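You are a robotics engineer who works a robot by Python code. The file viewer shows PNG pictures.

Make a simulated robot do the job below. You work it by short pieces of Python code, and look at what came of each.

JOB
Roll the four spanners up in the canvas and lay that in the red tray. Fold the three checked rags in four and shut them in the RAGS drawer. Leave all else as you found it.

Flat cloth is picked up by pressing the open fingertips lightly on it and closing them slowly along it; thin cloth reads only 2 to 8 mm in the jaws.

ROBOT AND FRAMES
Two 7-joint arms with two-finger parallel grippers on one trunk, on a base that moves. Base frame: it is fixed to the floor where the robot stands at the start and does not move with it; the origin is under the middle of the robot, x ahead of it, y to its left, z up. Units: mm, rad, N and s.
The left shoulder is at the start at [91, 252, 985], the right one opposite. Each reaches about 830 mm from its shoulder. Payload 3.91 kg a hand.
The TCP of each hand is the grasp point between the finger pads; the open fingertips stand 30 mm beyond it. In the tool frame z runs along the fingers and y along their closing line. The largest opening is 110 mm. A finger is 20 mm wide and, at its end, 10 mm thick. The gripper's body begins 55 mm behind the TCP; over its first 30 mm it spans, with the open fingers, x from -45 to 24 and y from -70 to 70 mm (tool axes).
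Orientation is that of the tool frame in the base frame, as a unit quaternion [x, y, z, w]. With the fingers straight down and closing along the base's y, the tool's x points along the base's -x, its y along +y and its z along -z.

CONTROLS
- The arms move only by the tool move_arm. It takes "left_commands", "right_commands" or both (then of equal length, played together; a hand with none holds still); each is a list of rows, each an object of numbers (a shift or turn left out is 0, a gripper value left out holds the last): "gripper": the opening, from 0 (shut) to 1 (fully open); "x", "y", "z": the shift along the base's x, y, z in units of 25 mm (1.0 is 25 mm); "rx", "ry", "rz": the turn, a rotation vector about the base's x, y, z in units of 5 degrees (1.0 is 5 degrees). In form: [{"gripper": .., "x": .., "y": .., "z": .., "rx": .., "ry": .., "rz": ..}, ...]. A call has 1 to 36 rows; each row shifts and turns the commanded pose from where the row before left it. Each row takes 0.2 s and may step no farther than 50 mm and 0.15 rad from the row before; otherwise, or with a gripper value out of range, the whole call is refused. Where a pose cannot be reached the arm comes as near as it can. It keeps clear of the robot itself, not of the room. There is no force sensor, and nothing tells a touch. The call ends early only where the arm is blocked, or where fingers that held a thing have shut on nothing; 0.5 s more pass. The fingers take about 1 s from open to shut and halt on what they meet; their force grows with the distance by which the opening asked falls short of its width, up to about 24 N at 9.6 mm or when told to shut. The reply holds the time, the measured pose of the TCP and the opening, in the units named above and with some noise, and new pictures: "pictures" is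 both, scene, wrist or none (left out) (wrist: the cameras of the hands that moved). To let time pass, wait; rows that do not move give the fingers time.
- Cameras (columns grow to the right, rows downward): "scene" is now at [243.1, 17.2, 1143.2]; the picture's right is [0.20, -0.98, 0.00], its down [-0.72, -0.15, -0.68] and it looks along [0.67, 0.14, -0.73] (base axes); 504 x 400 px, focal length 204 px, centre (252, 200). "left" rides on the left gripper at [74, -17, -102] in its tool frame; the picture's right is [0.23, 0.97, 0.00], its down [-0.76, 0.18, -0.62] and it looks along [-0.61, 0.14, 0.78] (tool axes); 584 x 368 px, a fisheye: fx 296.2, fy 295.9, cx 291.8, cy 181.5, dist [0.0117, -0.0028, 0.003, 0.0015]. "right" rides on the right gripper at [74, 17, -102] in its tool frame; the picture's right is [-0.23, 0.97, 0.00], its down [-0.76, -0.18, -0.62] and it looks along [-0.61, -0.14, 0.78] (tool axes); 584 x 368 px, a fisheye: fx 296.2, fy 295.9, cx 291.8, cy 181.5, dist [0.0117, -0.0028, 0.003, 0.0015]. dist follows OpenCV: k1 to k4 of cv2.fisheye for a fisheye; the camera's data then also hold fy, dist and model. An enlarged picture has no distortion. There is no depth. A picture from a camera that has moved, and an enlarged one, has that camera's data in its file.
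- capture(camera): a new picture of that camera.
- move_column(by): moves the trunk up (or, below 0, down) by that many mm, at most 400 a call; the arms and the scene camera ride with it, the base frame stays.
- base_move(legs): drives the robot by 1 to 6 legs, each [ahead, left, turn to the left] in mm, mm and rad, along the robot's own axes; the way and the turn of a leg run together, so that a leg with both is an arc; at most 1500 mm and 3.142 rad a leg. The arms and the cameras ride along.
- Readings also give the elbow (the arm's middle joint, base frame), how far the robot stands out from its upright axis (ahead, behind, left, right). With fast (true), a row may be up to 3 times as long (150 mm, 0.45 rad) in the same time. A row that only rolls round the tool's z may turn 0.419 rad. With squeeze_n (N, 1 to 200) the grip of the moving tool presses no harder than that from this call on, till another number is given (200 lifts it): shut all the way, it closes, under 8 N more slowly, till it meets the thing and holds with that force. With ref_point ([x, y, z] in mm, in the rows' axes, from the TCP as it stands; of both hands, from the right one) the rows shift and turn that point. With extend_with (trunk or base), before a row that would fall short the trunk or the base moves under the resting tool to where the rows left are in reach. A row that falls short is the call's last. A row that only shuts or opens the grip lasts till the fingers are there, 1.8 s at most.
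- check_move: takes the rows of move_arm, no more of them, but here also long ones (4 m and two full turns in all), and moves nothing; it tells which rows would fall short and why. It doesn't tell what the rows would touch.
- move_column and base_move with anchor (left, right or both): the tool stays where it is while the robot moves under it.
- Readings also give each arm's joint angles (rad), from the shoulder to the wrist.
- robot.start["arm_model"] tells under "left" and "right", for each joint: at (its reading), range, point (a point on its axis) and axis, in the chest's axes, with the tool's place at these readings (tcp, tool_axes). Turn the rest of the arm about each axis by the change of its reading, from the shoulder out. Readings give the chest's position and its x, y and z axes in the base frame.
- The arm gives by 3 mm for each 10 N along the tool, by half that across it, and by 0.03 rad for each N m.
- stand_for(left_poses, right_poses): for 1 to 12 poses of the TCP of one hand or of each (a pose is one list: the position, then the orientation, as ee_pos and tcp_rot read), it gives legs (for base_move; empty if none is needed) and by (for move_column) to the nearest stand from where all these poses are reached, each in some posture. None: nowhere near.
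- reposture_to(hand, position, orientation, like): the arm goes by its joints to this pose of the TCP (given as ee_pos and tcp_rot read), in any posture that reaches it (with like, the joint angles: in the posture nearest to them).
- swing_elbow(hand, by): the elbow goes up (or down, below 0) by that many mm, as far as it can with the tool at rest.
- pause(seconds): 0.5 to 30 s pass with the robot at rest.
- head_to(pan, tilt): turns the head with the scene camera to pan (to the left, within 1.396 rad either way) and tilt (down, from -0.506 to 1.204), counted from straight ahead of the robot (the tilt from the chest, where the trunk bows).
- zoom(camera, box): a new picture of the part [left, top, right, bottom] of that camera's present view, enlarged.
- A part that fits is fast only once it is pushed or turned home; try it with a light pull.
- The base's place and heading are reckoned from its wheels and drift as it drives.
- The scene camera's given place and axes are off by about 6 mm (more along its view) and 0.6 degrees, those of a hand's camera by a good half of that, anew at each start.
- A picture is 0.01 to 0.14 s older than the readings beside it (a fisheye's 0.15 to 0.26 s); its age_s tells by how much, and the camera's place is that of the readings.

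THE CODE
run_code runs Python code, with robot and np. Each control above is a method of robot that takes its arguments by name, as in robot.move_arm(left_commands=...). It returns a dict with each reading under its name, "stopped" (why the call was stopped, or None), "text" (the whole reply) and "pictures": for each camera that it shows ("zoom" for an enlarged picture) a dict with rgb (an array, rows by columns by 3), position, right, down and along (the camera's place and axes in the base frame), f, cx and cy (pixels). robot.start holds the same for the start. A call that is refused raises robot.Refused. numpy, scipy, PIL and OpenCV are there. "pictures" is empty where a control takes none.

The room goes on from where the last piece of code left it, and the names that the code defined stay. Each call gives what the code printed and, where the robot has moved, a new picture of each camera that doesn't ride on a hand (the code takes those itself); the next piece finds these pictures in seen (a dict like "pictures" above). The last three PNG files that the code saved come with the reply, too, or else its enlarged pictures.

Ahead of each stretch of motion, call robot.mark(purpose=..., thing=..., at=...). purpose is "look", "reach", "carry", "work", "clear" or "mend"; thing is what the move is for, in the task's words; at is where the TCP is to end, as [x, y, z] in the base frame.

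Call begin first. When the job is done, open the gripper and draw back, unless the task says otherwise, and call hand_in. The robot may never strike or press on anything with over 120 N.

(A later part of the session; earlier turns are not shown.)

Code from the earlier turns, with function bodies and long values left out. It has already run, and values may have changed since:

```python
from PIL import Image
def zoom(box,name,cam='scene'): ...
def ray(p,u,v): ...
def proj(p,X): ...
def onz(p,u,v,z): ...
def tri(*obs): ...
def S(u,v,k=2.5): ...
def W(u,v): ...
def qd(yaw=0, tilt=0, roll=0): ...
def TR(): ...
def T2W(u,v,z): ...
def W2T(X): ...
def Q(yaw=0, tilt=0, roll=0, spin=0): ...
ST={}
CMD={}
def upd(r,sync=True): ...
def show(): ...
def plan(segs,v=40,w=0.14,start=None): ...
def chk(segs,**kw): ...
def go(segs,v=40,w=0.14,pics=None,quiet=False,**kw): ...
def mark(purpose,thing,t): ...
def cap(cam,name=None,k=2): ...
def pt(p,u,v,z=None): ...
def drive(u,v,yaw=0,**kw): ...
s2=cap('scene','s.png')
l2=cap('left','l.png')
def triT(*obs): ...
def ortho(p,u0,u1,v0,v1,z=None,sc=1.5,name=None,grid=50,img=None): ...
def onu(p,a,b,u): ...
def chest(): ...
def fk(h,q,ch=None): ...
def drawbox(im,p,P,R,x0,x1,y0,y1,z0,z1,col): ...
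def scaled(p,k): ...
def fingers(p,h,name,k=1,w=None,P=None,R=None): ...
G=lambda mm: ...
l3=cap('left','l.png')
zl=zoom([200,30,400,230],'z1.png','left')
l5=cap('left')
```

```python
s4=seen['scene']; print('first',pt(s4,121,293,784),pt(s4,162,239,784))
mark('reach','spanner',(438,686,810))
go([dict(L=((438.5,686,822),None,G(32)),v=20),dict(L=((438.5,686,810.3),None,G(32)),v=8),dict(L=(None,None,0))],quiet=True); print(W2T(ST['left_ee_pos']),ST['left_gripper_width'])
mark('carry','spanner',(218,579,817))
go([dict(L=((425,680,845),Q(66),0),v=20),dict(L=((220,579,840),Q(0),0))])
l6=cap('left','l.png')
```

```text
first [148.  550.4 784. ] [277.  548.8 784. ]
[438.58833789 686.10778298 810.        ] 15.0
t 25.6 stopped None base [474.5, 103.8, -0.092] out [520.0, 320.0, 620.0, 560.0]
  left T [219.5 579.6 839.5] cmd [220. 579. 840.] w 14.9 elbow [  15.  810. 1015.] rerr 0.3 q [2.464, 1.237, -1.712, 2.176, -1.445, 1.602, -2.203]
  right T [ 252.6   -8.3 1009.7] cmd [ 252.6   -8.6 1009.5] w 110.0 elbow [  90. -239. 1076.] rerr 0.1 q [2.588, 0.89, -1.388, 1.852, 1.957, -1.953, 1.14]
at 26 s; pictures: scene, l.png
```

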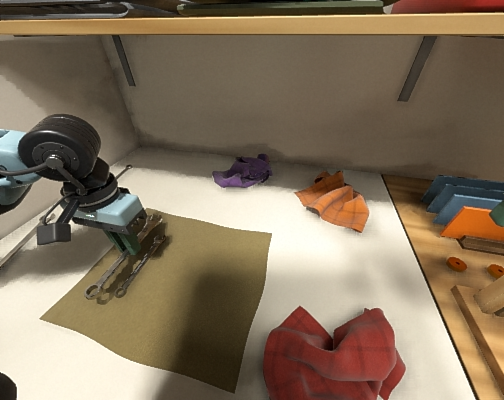

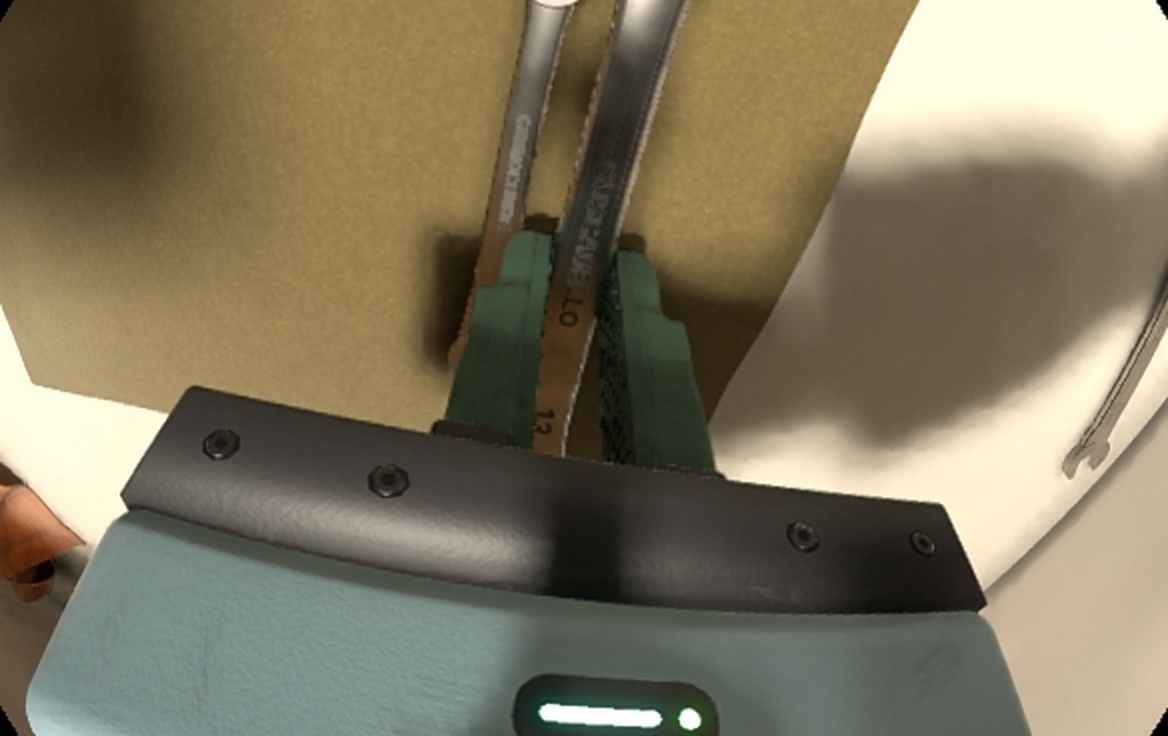

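```python
go([dict(L=((217,577,818.5),None,0),v=10),dict(L=(None,None,G(25)))],quiet=True); print(W2T(ST['left_ee_pos']))
print('sp4',pt(l2,*W(1053,18),784),pt(l2,*W(1021,232),784),pt(l3,*W(1037,292),784),pt(l3,*W(1098,0),783))
print('table edge',pt(l3,*W(943,500)),pt(l3,*W(1160,160)),pt(l2,*W(1140,10)),pt(l2,*W(1000,340)))
print('sp1',pt(l3,*W(835,472),784),pt(s2,*W(313,326),784),pt(s2,*W(264,374),784))
ortho(l3,200,450,750,1000,z=778,sc=3,name='o1.png',grid=25);
```

```text
[216.1295652  577.09702915 817.8       ]
sp4 [121.  828.9 784. ] [269.1 875.2 784. ] [267.3 873.  784. ] [150.9 835.9 783. ]
table edge [405.9 916.7 778. ] [189.1 914.6 778. ] [ 78.4 912.1 778. ] [364.8 919.5 778. ]
sp1 [385.1 824.7 784. ] [533.7 843.5 784. ] [387.8 828.8 784. ]
at 27 s; pictures: scene, o1.png
```

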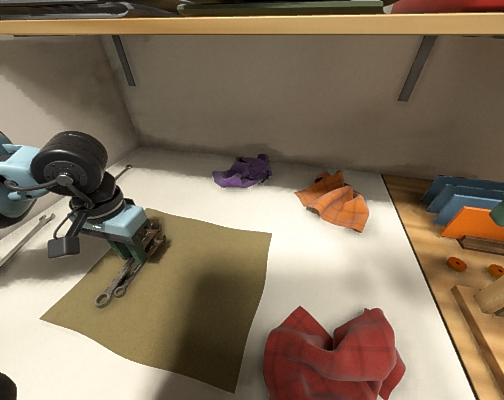

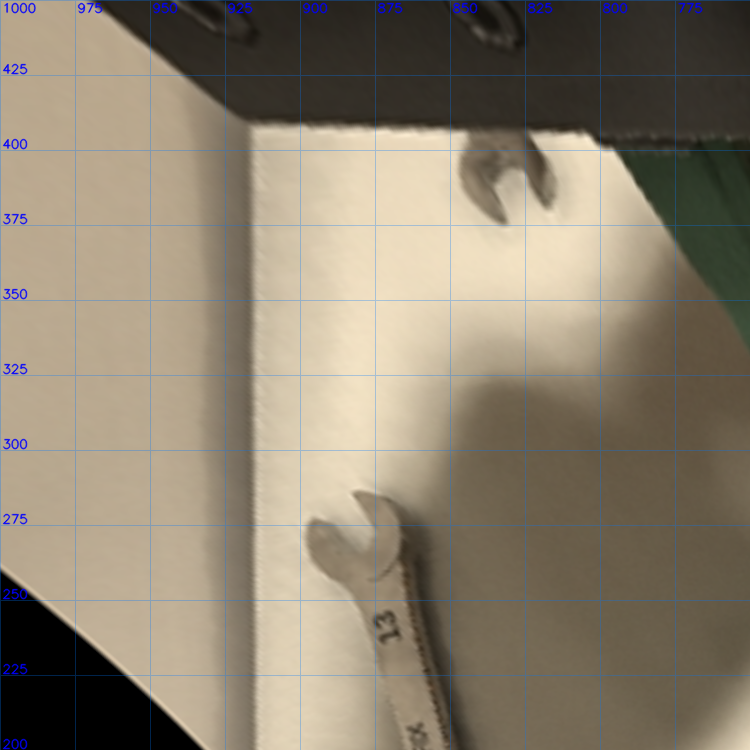

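```python
def tip(u,v,z,R):
    d=TR().inv().apply(R.apply([0,0,30.])); return (u-d[0],v-d[1],z-d[2])
R4=Q(17.4,10,3)
mark('reach','spanner',tip(172,844,782,R4))
go([dict(L=((217,580,855),None,G(27)),v=25),dict(L=((205,700,860),Q(9,5,1.5),G(30)))])
print(W2T(ST['left_elbow']))
```

```text
t 28.6 stopped None base [474.6, 103.8, -0.092] out [520.0, 320.0, 650.0, 560.0]
  left T [204.7 699.7 859.1] cmd [205. 700. 860.] w 30.9 elbow [-78. 837. 996.] rerr 0.2 q [2.459, 1.532, -1.63, 2.119, -1.545, 1.686, -2.396]
  right T [ 252.6   -8.3 1009.8] cmd [ 252.6   -8.6 1009.5] w 110.0 elbow [  89. -239. 1077.] rerr 0.1 q [2.581, 0.892, -1.391, 1.855, 1.951, -1.948, 1.14]
[-78.10648495 837.28549313 996.1       ]
at 29 s; pictures: scene
```

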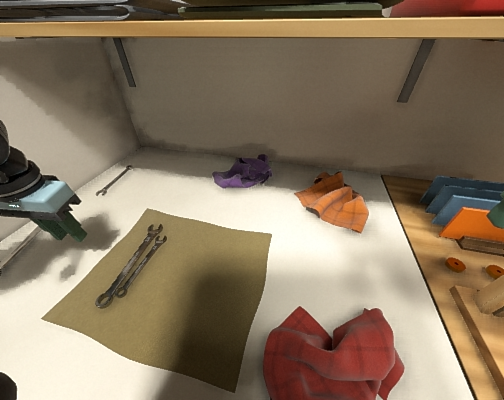

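```python
go([dict(L=(tip(170,838,822,R4),R4,G(32)))],v=25)
l7=cap('left','l.png')
ortho(l7,80,330,720,970,z=783,sc=3,name='o1.png',grid=25);
```

```text
t 30.2 stopped None base [474.5, 103.8, -0.092] out [520.0, 320.0, 640.0, 560.0]
  left T [164.9 835.1 850.6] cmd [165.5 835.  851.5] w 30.9 elbow [-163.  837.  966.] rerr 0.3 q [2.529, 1.801, -1.662, 1.96, -1.676, 1.669, -2.693]
  right T [ 252.5   -8.2 1009.9] cmd [ 252.6   -8.6 1009.5] w 110.0 elbow [  91. -238. 1074.] rerr 0.1 q [2.581, 0.888, -1.375, 1.85, 1.955, -1.96, 1.143]
at 30 s; pictures: scene, l.png, o1.png
```

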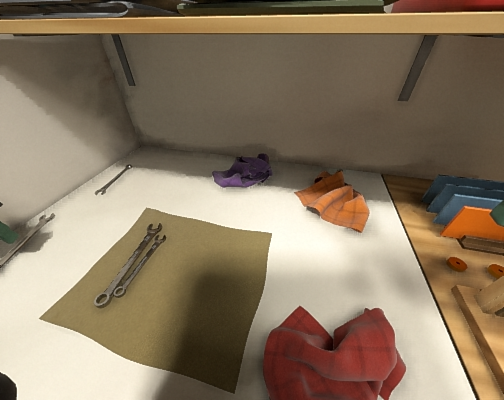

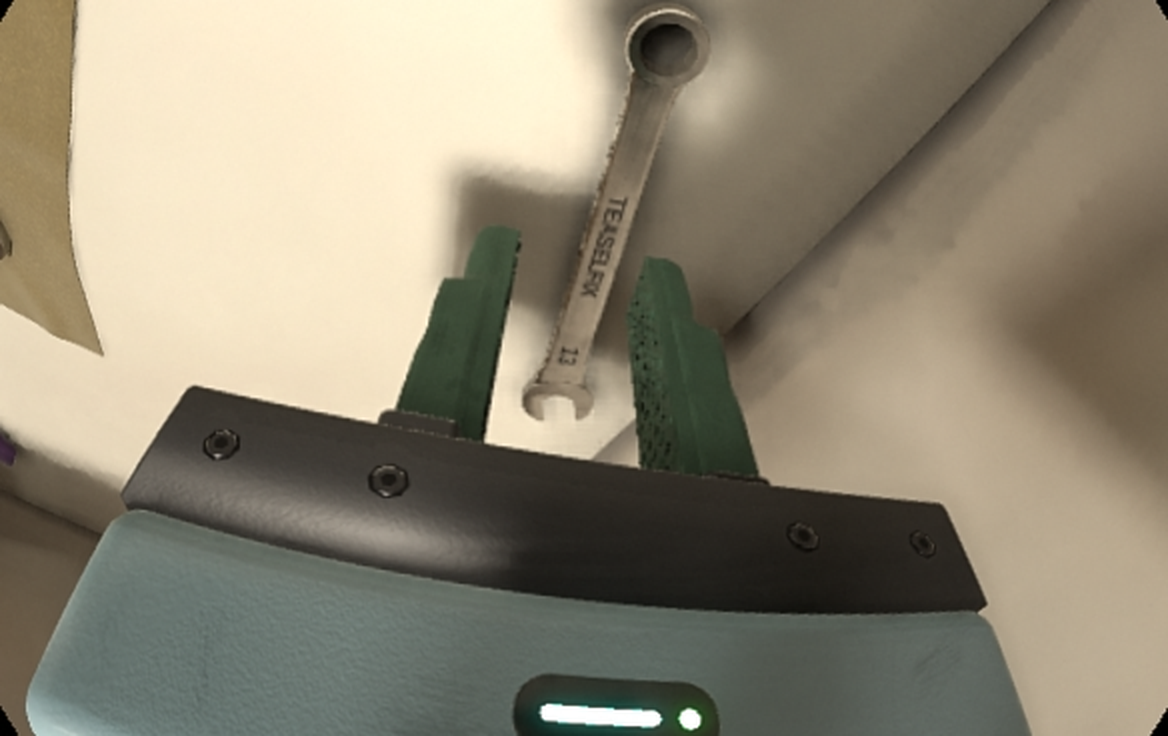

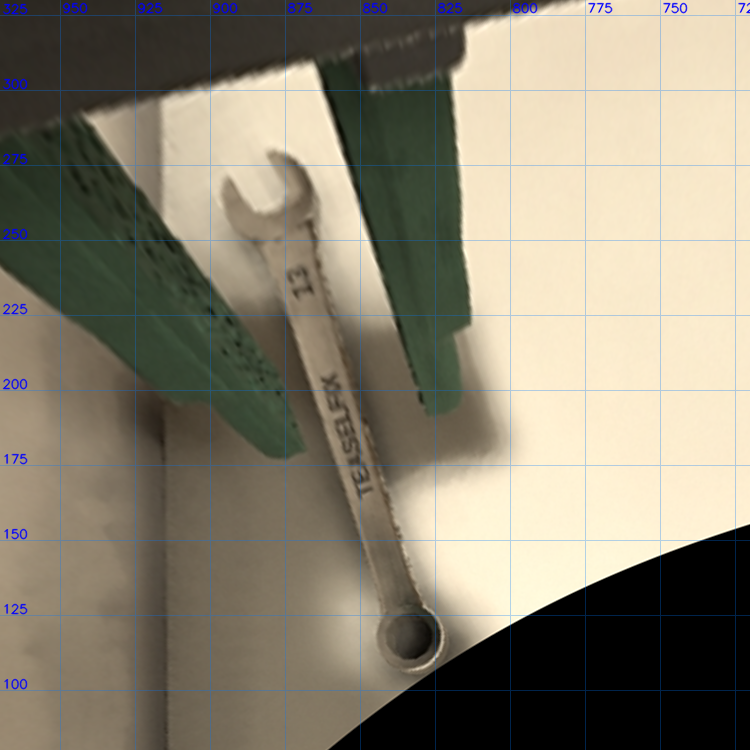

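```python
go([dict(L=(tip(172,848,795,R4),R4,G(29)),v=15),dict(L=(tip(172,848.5,782.6,R4),R4,G(29)),v=7)],quiet=True); show()
go([dict(L=(None,None,0))],quiet=True); print(W2T(ST['left_ee_pos']),ST['left_gripper_width'])
R4p=Q(0,10,3)
mark('carry','spanner',tip(195,562,797,R4p))
go([dict(L=(tip(172,825,815,R4),R4,0),v=18),dict(L=(tip(195,562,822,R4p),R4p,0))])
l8=cap('left','l.png')
z=zoom([50,200,210,327],'z1.png')
```

```text
t 31.5 stopped None base [474.6, 103.8, -0.092] out [520.0, 320.0, 650.0, 560.0]
  left T [167.1 844.8 811.3] cmd [167.5 845.5 812.1] w 27.9 elbow [-167.  837.  962.] rerr 0.2 q [2.519, 1.817, -1.77, 1.939, -1.723, 1.553, -2.717]
  right T [ 252.6   -8.3 1009.8] cmd [ 252.6   -8.6 1009.5] w 110.0 elbow [  91. -238. 1074.] rerr 0.1 q [2.581, 0.888, -1.377, 1.85, 1.953, -1.96, 1.143]
[167.15622212 844.77979226 811.4       ] 13.2
t 34.6 stopped None base [474.5, 103.9, -0.092] out [520.0, 320.0, 630.0, 560.0]
  left T [189.4 560.4 851.2] cmd [189.8 560.5 851.5] w 13.1 elbow [   0.  816. 1019.] rerr 0.2 q [2.525, 1.279, -1.709, 2.41, -1.566, 1.585, -2.018]
  right T [ 252.6   -8.  1009.9] cmd [ 252.6   -8.6 1009.5] w 110.0 elbow [  91. -238. 1073.] rerr 0.1 q [2.574, 0.888, -1.368, 1.852, 1.951, -1.962, 1.145]
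at 35 s; pictures: scene, l.png, z1.png
```

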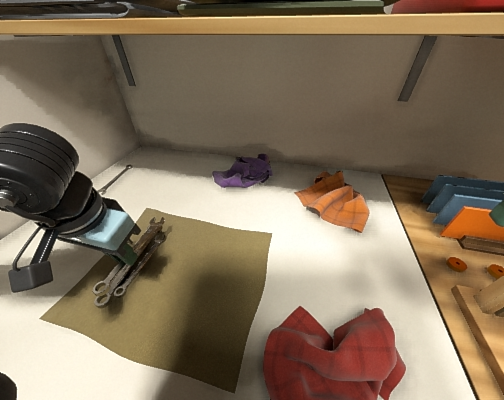

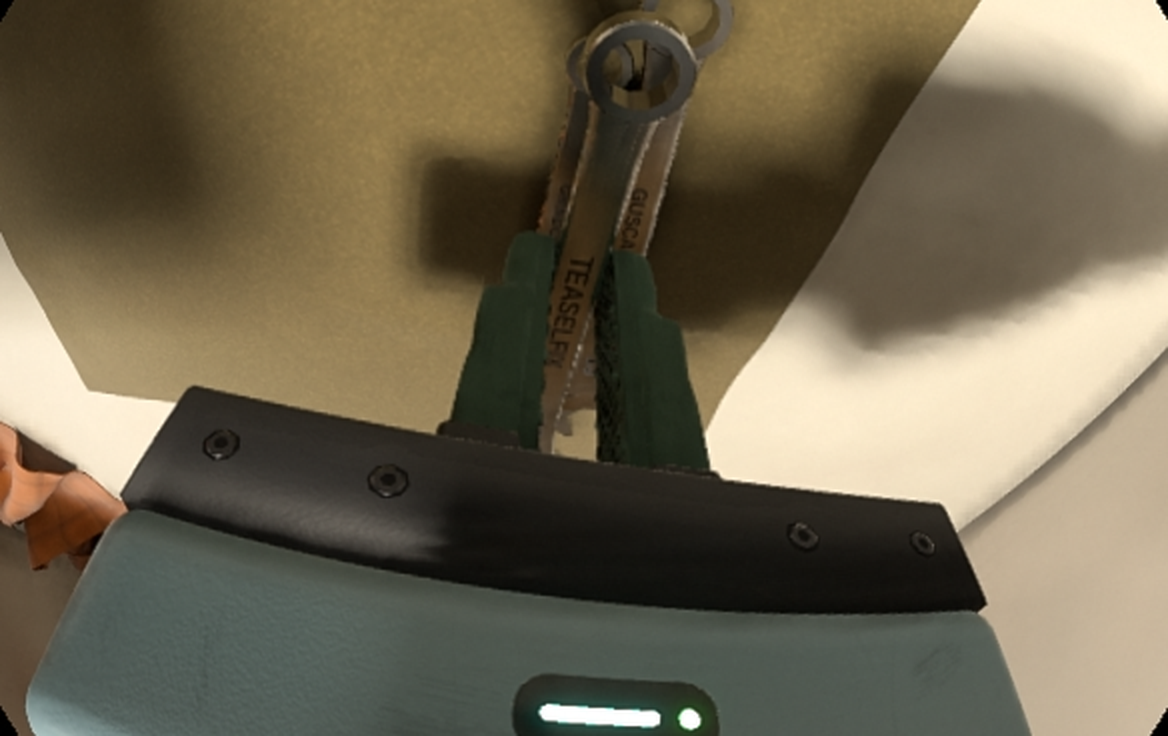

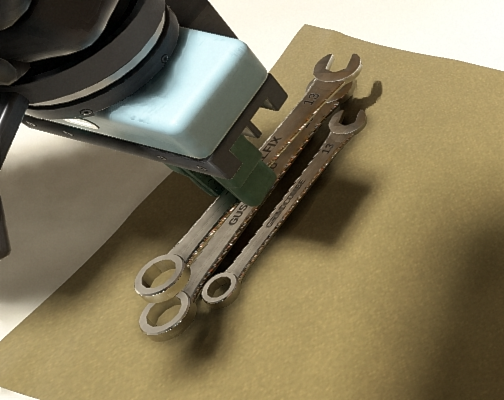

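```python
go([dict(L=(tip(195,563,795,R4p),None,0),v=10),dict(L=(None,None,G(24)))],quiet=True); print(W2T(ST['left_ee_pos']),W2T(CMD['left'][0]))
R1=Q(6,20,0)
mark('reach','spanner',tip(455,834,784,R1))
go([dict(L=(tip(200,566,830,R4p),None,G(26)),v=25),dict(L=(tip(452,830,824,R1),R1,G(32)))])
l9=cap('left','l.png')
ortho(l9,340,590,700,950,z=783,sc=3,name='o1.png',grid=25);
z=zoom([70,200,210,311],'z1.png')
```

```text
[189.21912215 560.92581846 824.2       ] [189.79055467 561.45377434 824.50374325]
!! clock: 38.9
left_ee_pos: [1164.5, 608.7, 851.7]
left_tcp_rot: [-0.008, 0.985, 0.005, 0.169]
left_gripper_width: 33.1
left_joint angles: [2.391, 1.082, -1.716, 1.103, -1.552, 1.286, -3.012]
left_elbow: [793.1, 609.0, 1013.0]
left hand out of reach, approached as far as the arm can: row 12 (row 12: joint 7 at its end (1 is at the shoulder); short by 16.0 mm and 0.0 rad)
right_ee_pos: [916.2, -198.0, 1009.7]
right_tcp_rot: [0.086, 0.996, -0.002, -0.001]
right_gripper_width: 110.0
right_joint angles: [2.576, 0.888, -1.368, 1.85, 1.951, -1.963, 1.145]
right_elbow: [736.0, -413.1, 1073.1]
left joints allow a turn about the tool's z of: [0.0, -5.934]
trunk travel left (down, up): [-243.0, 272.0]
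robot x, y, heading: [474.6, 103.8, -0.092]
stands out: [670.0, 320.0, 620.0, 560.0]
chest position: [549.6, 97.1, 995.7]
chest axes: [[0.7994, -0.0723, -0.5965], [0.0901, 0.9959, 0.0], [0.5941, -0.0537, 0.8026]]
head pan, tilt: [0.25, 0.7]
t 38.9 stopped None base [474.6, 103.8, -0.092] out [670.0, 320.0, 620.0, 560.0]
  left T [430.9 816.7 851.7] cmd [430.9 816.7 851.7] w 33.1 elbow [  61.  785. 1013.] rerr 0.0 q [2.391, 1.082, -1.716, 1.103, -1.552, 1.286, -3.012]
  right T [ 252.8   -8.3 1009.7] cmd [ 252.8   -8.3 1009.7] w 110.0 elbow [  92. -238. 1073.] rerr 0.0 q [2.576, 0.888, -1.368, 1.85, 1.951, -1.963, 1.145]
at 39 s; pictures: scene, l.png, o1.png, z1.png
```

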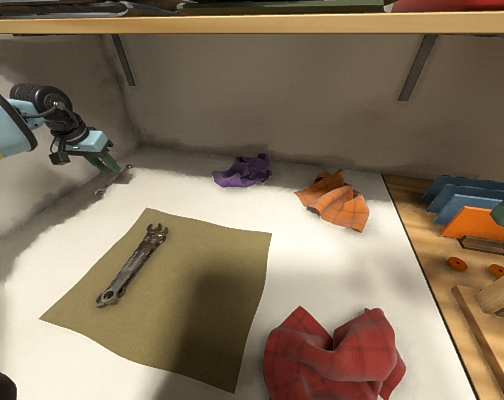

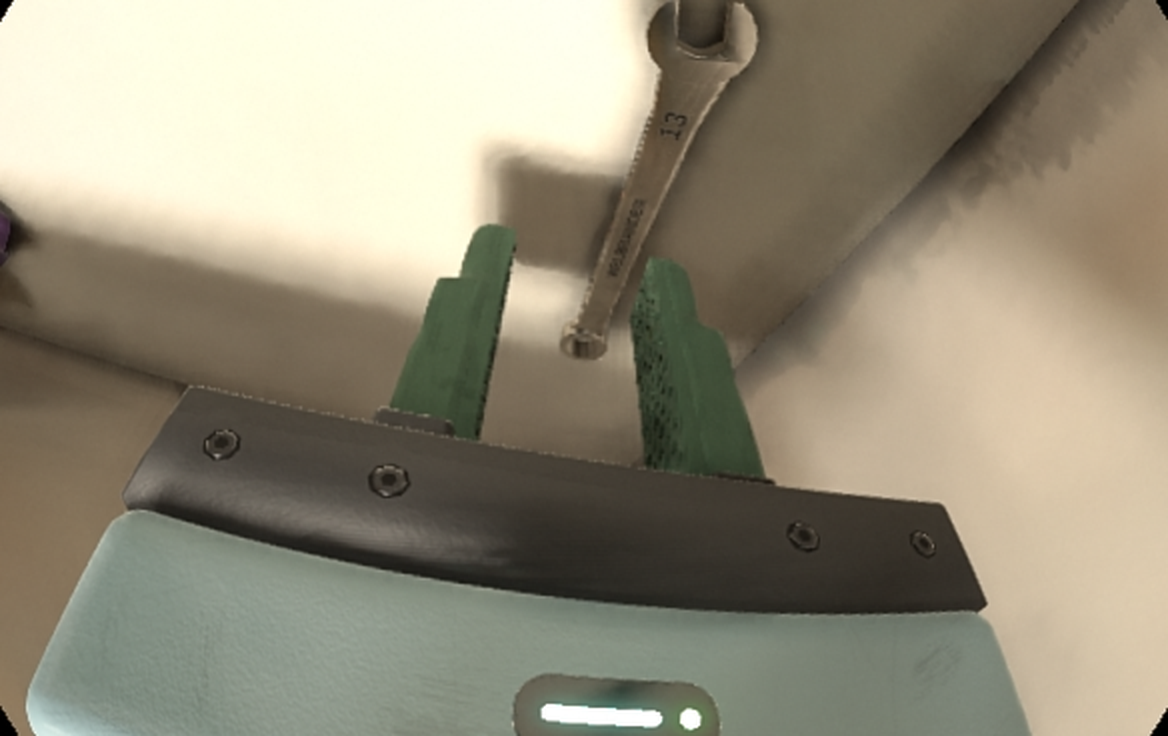

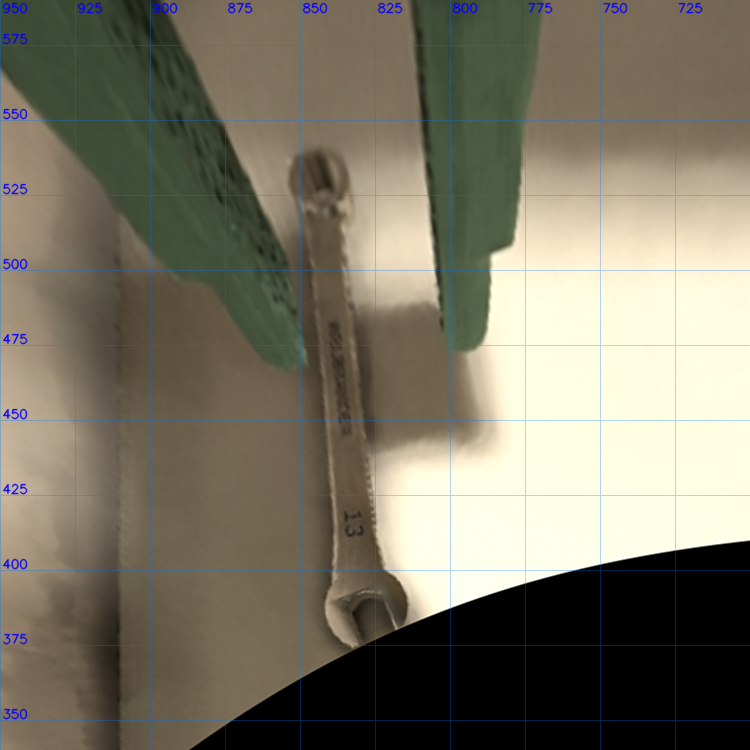

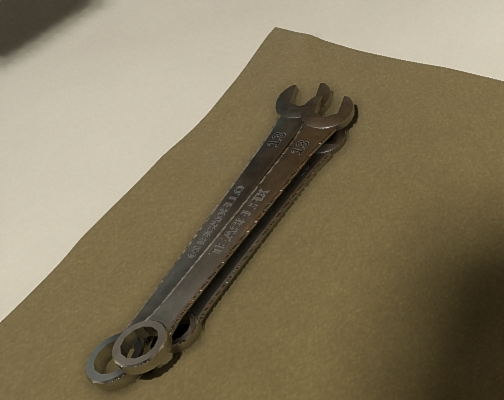

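```python
for yw,tl,u in [(12,15,445),(15,15,445),(12,20,440),(16,18,450)]:
    R=Q(yw,tl,0); print(yw,tl,u,end=' '); chk([dict(L=(tip(u,833,800,R),R,G(32))),dict(L=(tip(u,833.5,783,R),R,G(32)))])
```

```text
12 15 445 every row is in reach
15 15 445 every row is in reach
12 20 440 every row is in reach
16 18 450 every row is in reach
at 39 s; pictures: scene
```

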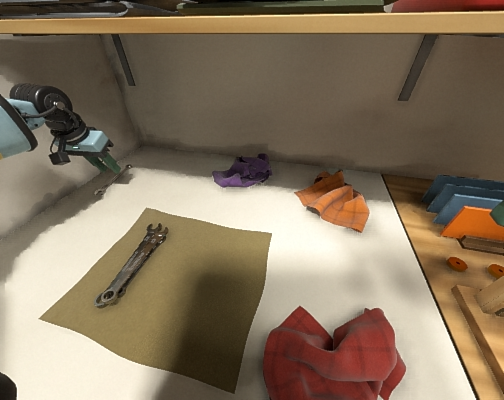

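```python
R1=Q(12,15,0); R1p=Q(0,15,0)
mark('reach','spanner',tip(447,833,783,R1))
go([dict(L=(tip(446,832.5,799,R1),R1,G(32)),v=15),dict(L=(tip(447,833,783.3,R1),R1,G(31)),v=8),dict(L=(None,None,0))],quiet=True); print(W2T(ST['left_ee_pos']),W2T(CMD['left'][0]),ST['left_gripper_width'])
mark('carry','spanner',tip(208,579,797,R1p))
go([dict(L=(tip(435,815,815,R1),R1,0),v=18),dict(L=(tip(210,579,822,R1p),R1p,0))])
l8=cap('left','l.png')
z=zoom([50,200,210,327],'z1.png')
```

```text
[439.45326569 830.91725056 812.7       ] [439.40510316 831.38565484 812.27777479] 12.5
t 43.7 stopped None base [474.6, 103.8, -0.092] out [520.0, 320.0, 640.0, 560.0]
  left T [201. 579. 852.] cmd [202.2 579.  851. ] w 12.5 elbow [ -30.  827. 1008.] rerr 0.3 q [2.506, 1.381, -1.693, 2.412, -1.637, 1.508, -2.103]
  right T [ 252.7   -8.3 1009.8] cmd [ 252.8   -8.3 1009.7] w 110.0 elbow [  91. -238. 1073.] rerr 0.0 q [2.574, 0.888, -1.368, 1.852, 1.951, -1.962, 1.145]
at 44 s; pictures: scene, l.png, z1.png
```

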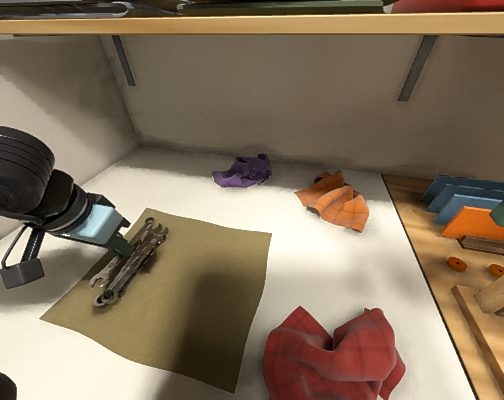

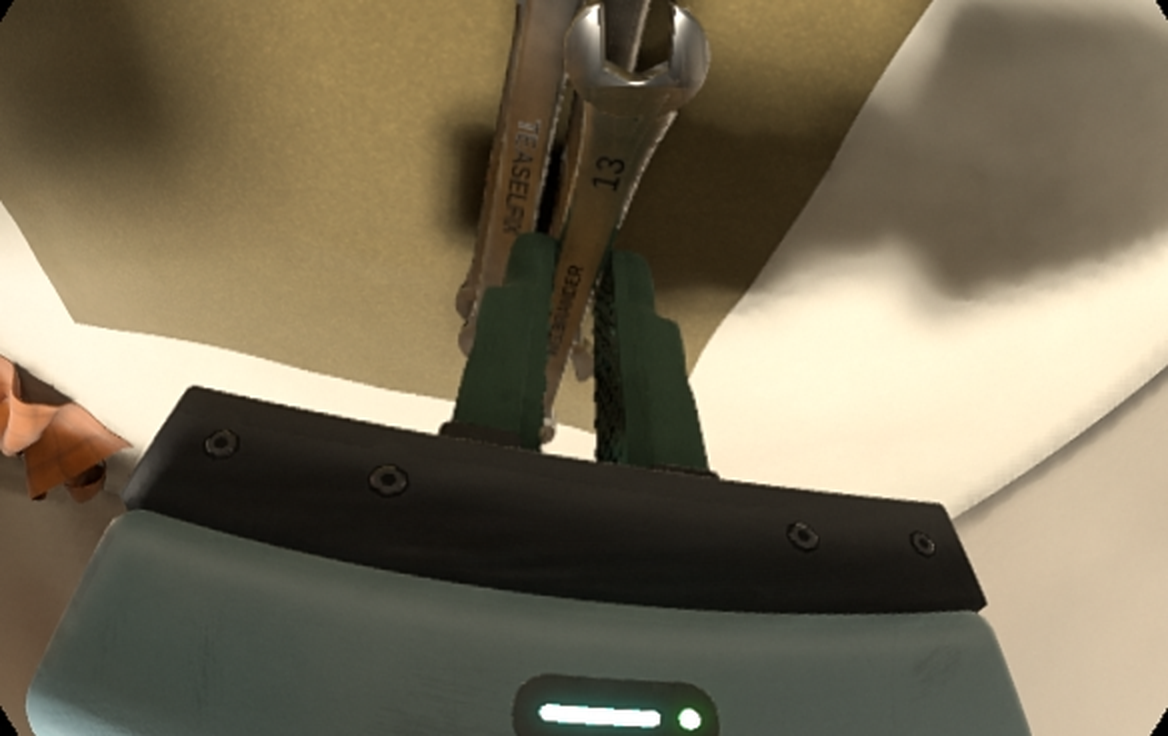

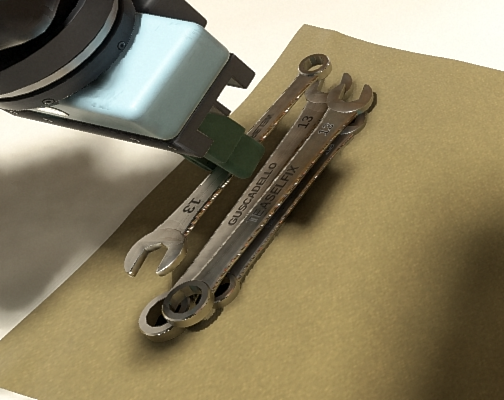

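```python
go([dict(L=(tip(209,577,797,R1p),None,0),v=10),dict(L=(None,None,G(24)))],quiet=True); print(W2T(ST['left_ee_pos']),W2T(CMD['left'][0]))
mark('reach','canvas edge',(217,632,811))
go([dict(L=(tip(209,582,820,R1p),None,G(26)),v=20),dict(L=((217,632,850),Q(0),G(32)),v=25)])
l10=cap('left','l.png')
ortho(l10,130,380,490,740,z=781,sc=3,name='o1.png',grid=25);
z=zoom([30,190,210,333],'z1.png')
```

```text
[200.47040922 575.94775373 827.2       ] [201.23542865 577.         825.97777479]
t 46.3 stopped None base [474.6, 103.8, -0.092] out [520.0, 320.0, 640.0, 560.0]
  left T [215.9 631.9 850.9] cmd [217. 632. 850.] w 30.5 elbow [ -23.  825. 1006.] rerr 0.3 q [2.461, 1.36, -1.665, 2.131, -1.449, 1.667, -2.361]
  right T [ 252.6   -8.3 1009.8] cmd [ 252.8   -8.3 1009.7] w 110.0 elbow [  91. -238. 1073.] rerr 0.0 q [2.574, 0.888, -1.368, 1.852, 1.951, -1.962, 1.145]
at 46 s; pictures: scene, l.png, o1.png, z1.png
```

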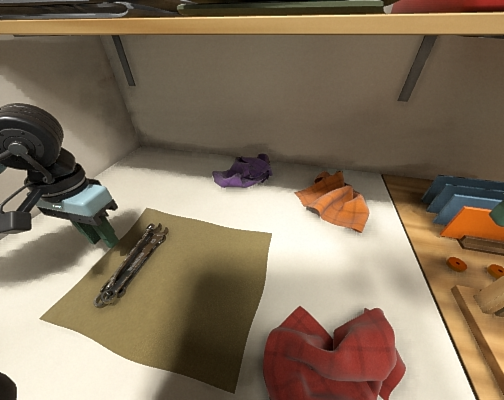

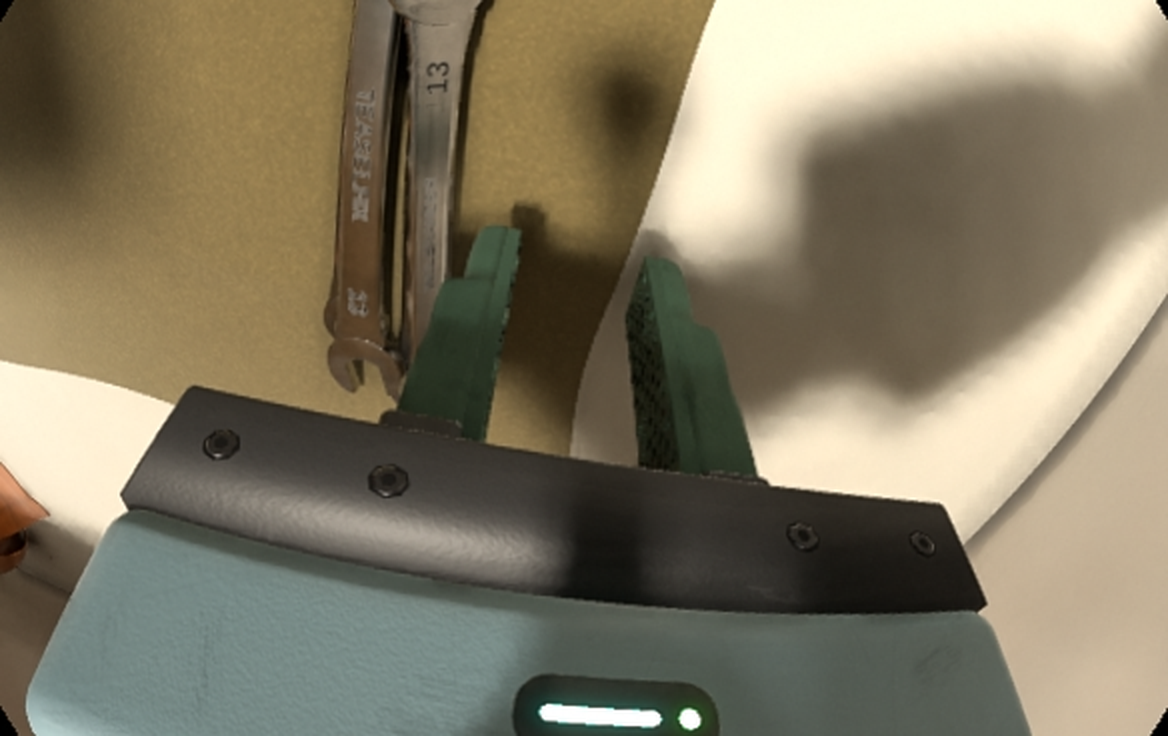

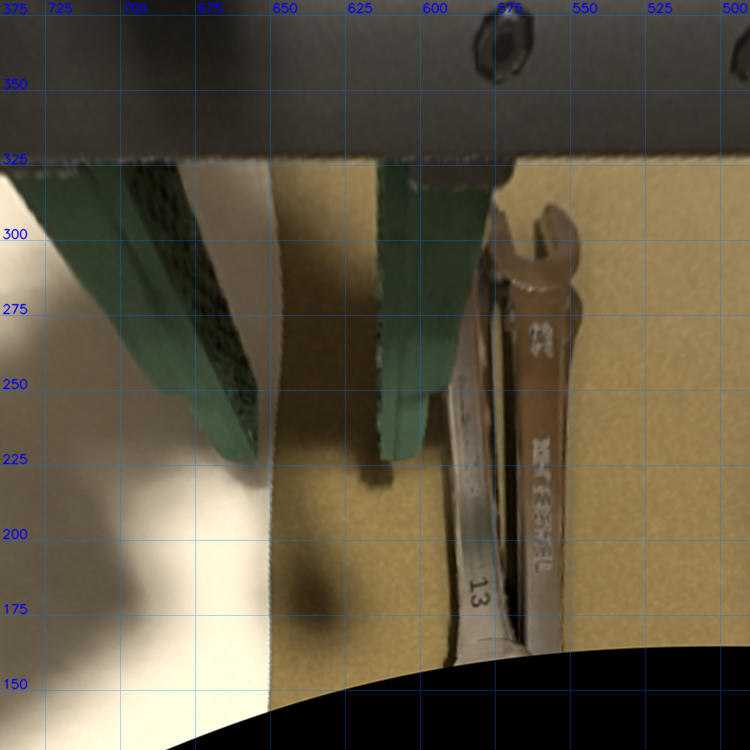

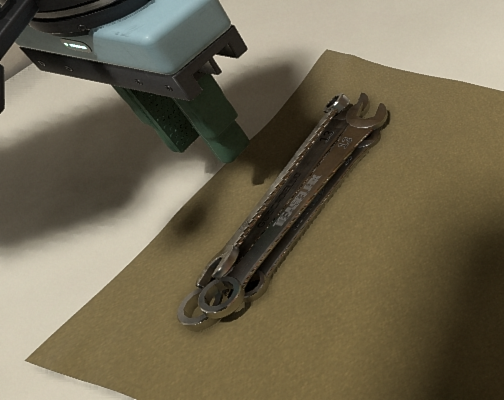

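```python
go([dict(L=((217,626,820),Q(0),G(32)),v=15),dict(L=((217,626,809.5),Q(0),G(32)),v=5)],quiet=True); print(W2T(ST['left_ee_pos']),ST['left_gripper_width'])
za=zoom([200,50,380,230],'z1.png','left')
go([dict(L=(None,None,G(13)),n=4,),dict(L=(None,None,0))],quiet=True); print(W2T(ST['left_ee_pos']),ST['left_gripper_width'])
zb=zoom([200,50,380,230],'z2.png','left')
z=zoom([30,190,210,333],'z3.png')
```

```text
[216.25640255 625.68750056 811.2       ] 30.5
[216.52952562 626.01216005 811.        ] 0.0
at 55 s; pictures: scene, z1.png, z2.png, z3.png
```

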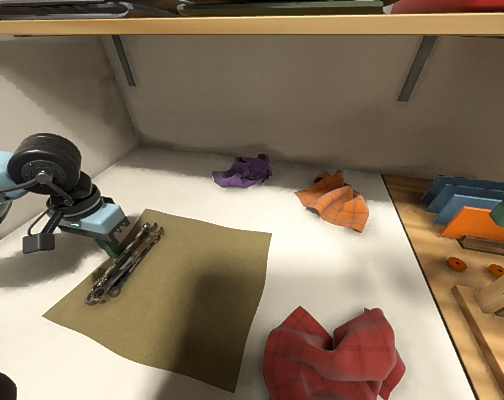

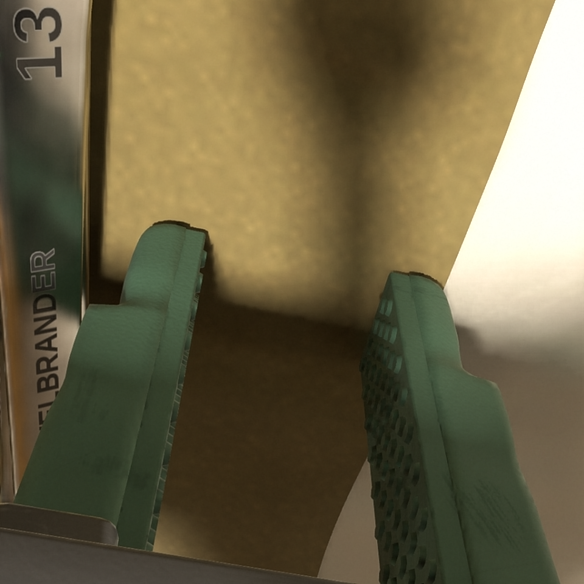

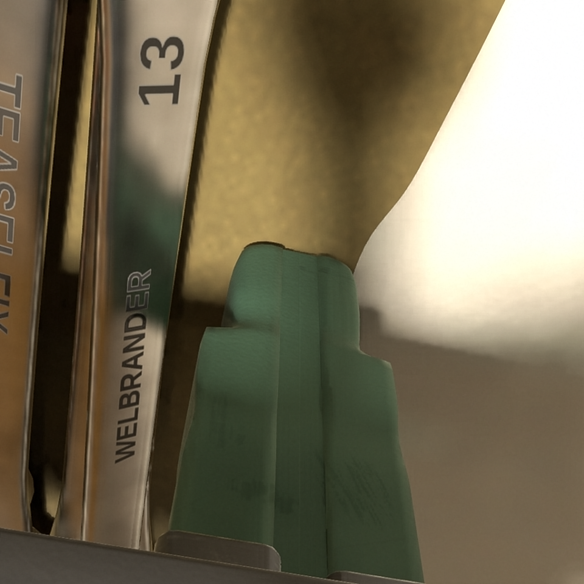

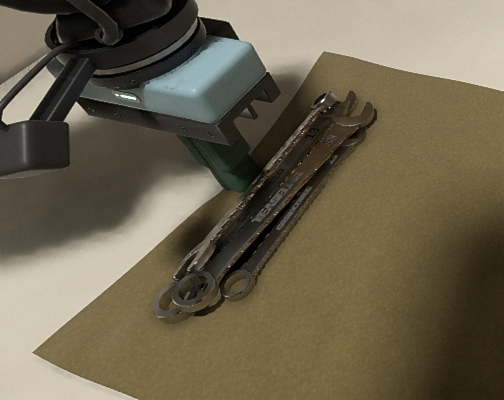

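```python
mark('mend','canvas edge',(217,630,835))
go([dict(L=((217,630,835),Q(0),0),v=12)],quiet=True); print(W2T(ST['left_ee_pos']),ST['left_gripper_width'],ST['clock'])
zb=zoom([170,20,420,270],'z2.png','left')
z=zoom([30,190,210,333],'z3.png')
```

```text
[216.15159189 630.39589888 836.        ] 0.0 55.6
at 56 s; pictures: scene, z2.png, z3.png
```

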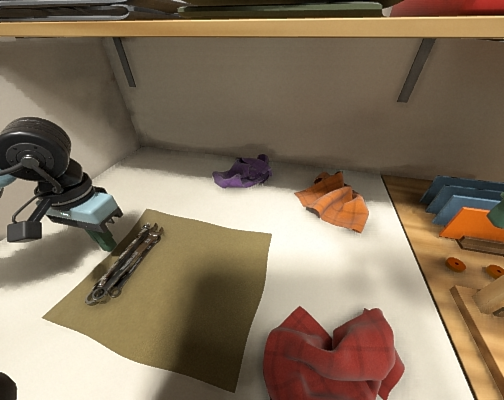

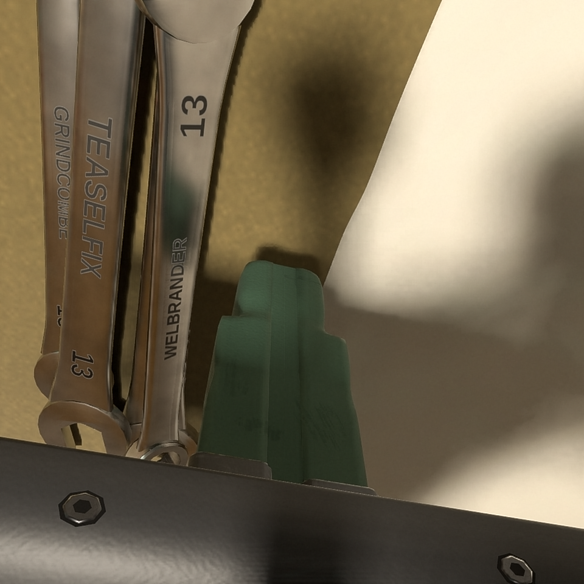

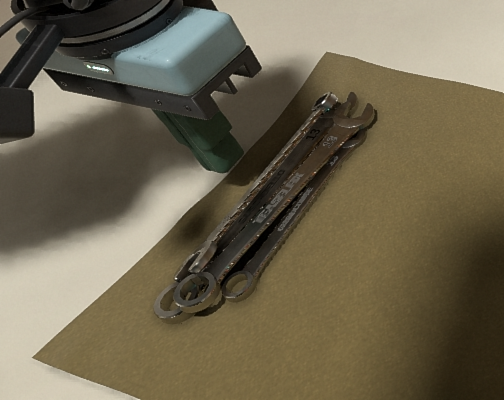

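```python
l11=cap('left'); s5=cap('scene')
a=ortho(l11,50,390,500,700,z=781,sc=2.5,grid=25); b=ortho(z,50,390,500,700,z=781,sc=2.5,grid=25)
Image.fromarray(np.hstack([a,b])).save('o1.png')
RL=Q(90); 
for RR,nm in ((Q(90,25),'90'),(Q(-90,-25),'-90')):
    print(nm)
    chk([dict(L=((295,632,850),Q(45),G(70)),R=((160,300,930),Q(45 if nm=='90' else -45,10 if nm=='90' else -10),G(70))),dict(L=((295,632,850),RL,G(70)),R=(tip(140,632,820,RR),RR,G(70))),dict(L=((295,632,810),RL,G(70)),R=(tip(140,632,785,RR),RR,G(70))),dict(L=((295,560,850),Q(90,30),G(70)),R=(tip(140,560,820,RR),Q(90,55) if nm=='90' else Q(-90,-55),G(70)))])
```

```text
90
right hand would fall short: row 2, 3, 4 (row 2: the arm would meet the robot's body; short by 183.0 mm and 0.454 rad; another posture of the arm reaches the last pose; with extend_with the robot looks for a place from which the rows are in reach)
-90
right hand would fall short: row 2, 3, 4 (row 2: the arm would meet the robot's body; short by 180.0 mm and 0.436 rad; another posture of the arm reaches the last pose; with extend_with the robot looks for a place from which the rows are in reach)
at 56 s; pictures: scene, o1.png
```

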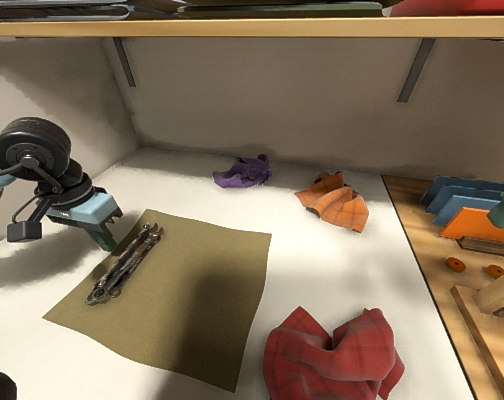

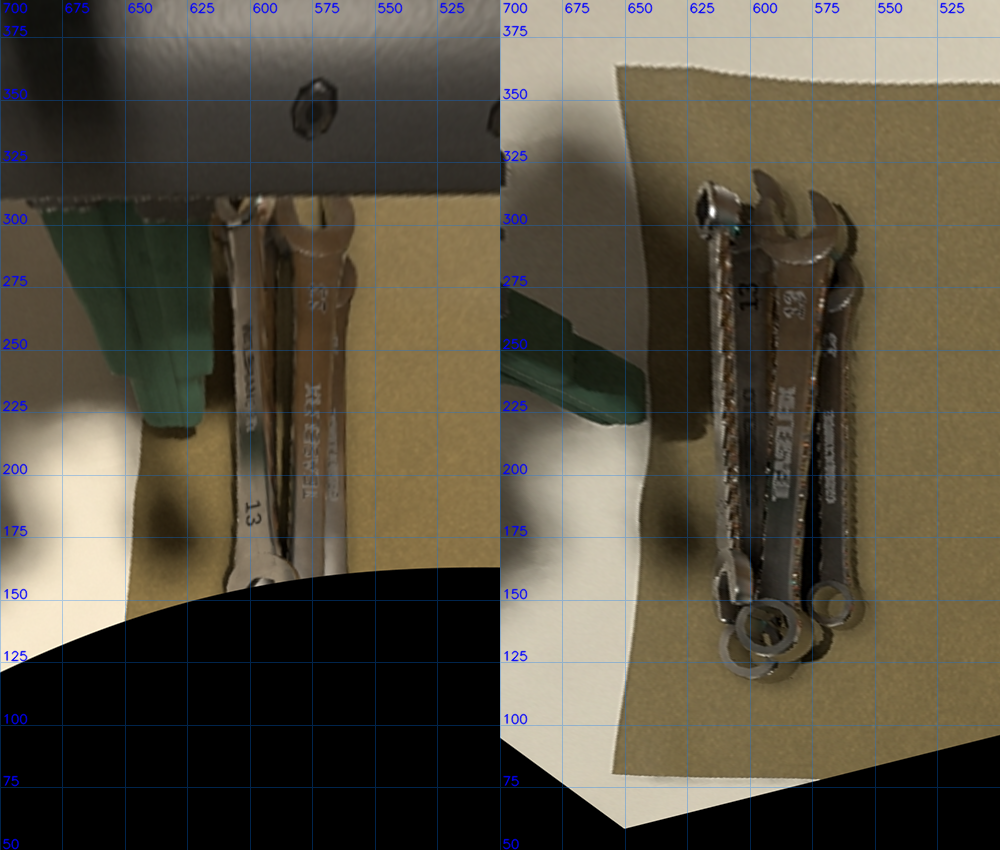

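```python
def pinch(hands,w0,step=7):
    n=int(np.ceil((w0-13)/step))
    s1=dict(n=n); s2={}
    for h in hands: s1[h]=(None,None,G(13)); s2[h]=(None,None,0)
    r=go([s1,s2],quiet=True)
    print('pinch',[(h,W2T(ST[{'L':'left','R':'right'}[h]+'_ee_pos']).round(1),ST[{'L':'left','R':'right'}[h]+'_gripper_width']) for h in hands],ST['clock'])
mark('mend','canvas edge',(217,633,810))
go([dict(L=((217,633,832),Q(90),G(80)),w=0.3),dict(L=((217,632,818),Q(90),G(80)),v=15),dict(L=((217,632,809.5),None,None),v=5)],quiet=True); print(W2T(ST['left_ee_pos']),ST['left_gripper_width'])
pinch('L',80)
zb=zoom([150,20,430,300],'z2.png','left')
z=zoom([30,190,210,333],'z3.png')
```

```text
[215.94888863 631.58287461 810.7       ] 80.4
pinch [('L', array([216.1, 631.2, 810.6]), 5.3)] 71.2
at 71 s; pictures: scene, z2.png, z3.png
```

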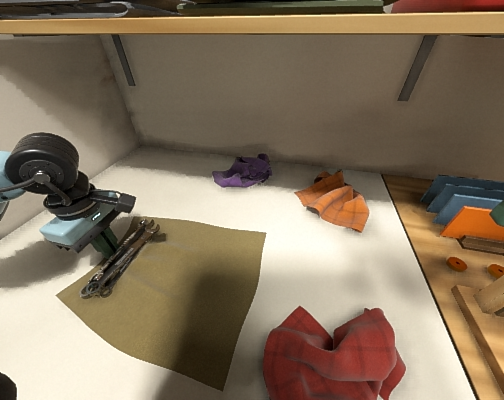

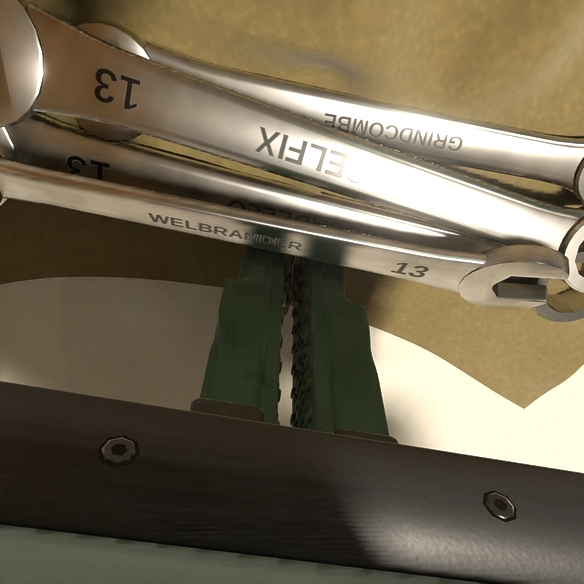

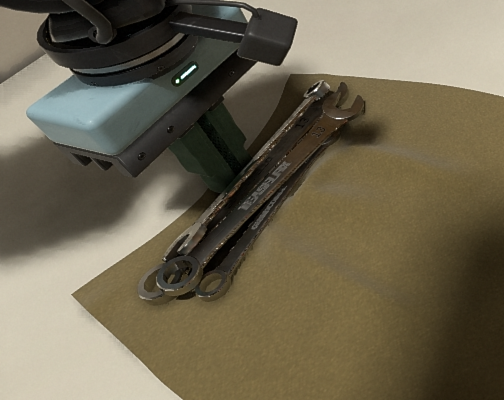

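```python
mark('work','canvas',(217,610,860))
go([dict(L=((217,630,830),Q(90),0),v=8),dict(L=((217,615,855),Q(90,5),0),v=8)],quiet=True); print(W2T(ST['left_ee_pos']),ST['left_gripper_width'],ST['clock'])
l12=cap('left','l.png')
z=zoom([30,190,210,333],'z3.png')
```

```text
[216.36983584 615.05795998 855.4       ] 2.5 73.0
at 73 s; pictures: scene, l.png, z3.png
```

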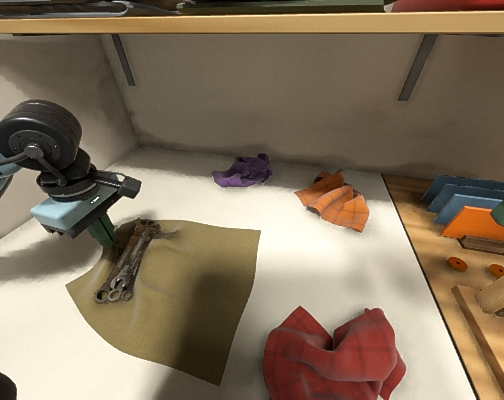

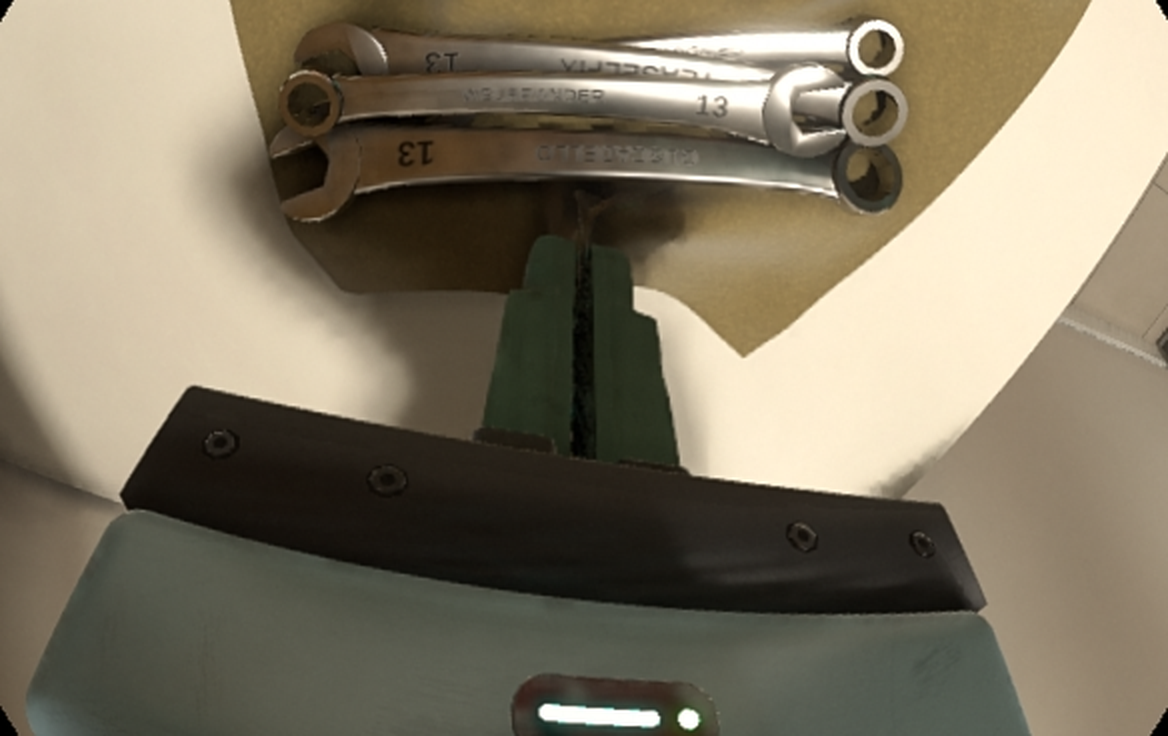

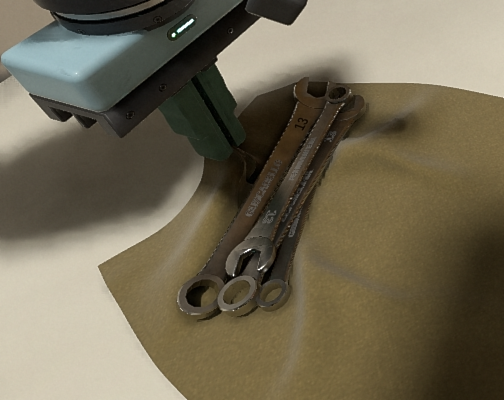

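```python
za=zoom([245,70,345,170],'z1.png','left')
zb=zoom([80,215,164,282],'z2.png')
s6=cap('scene')
zc=zoom([40,200,290,398],'z3.png')
a=ortho(zc,30,400,290,700,z=781,sc=2.2,grid=25,name='z3.png');print(ST['clock'],robot.capture(camera='scene').get('clock'))
```

```text
73.0 None
at 73 s; pictures: z1.png, z2.png, z3.png
```

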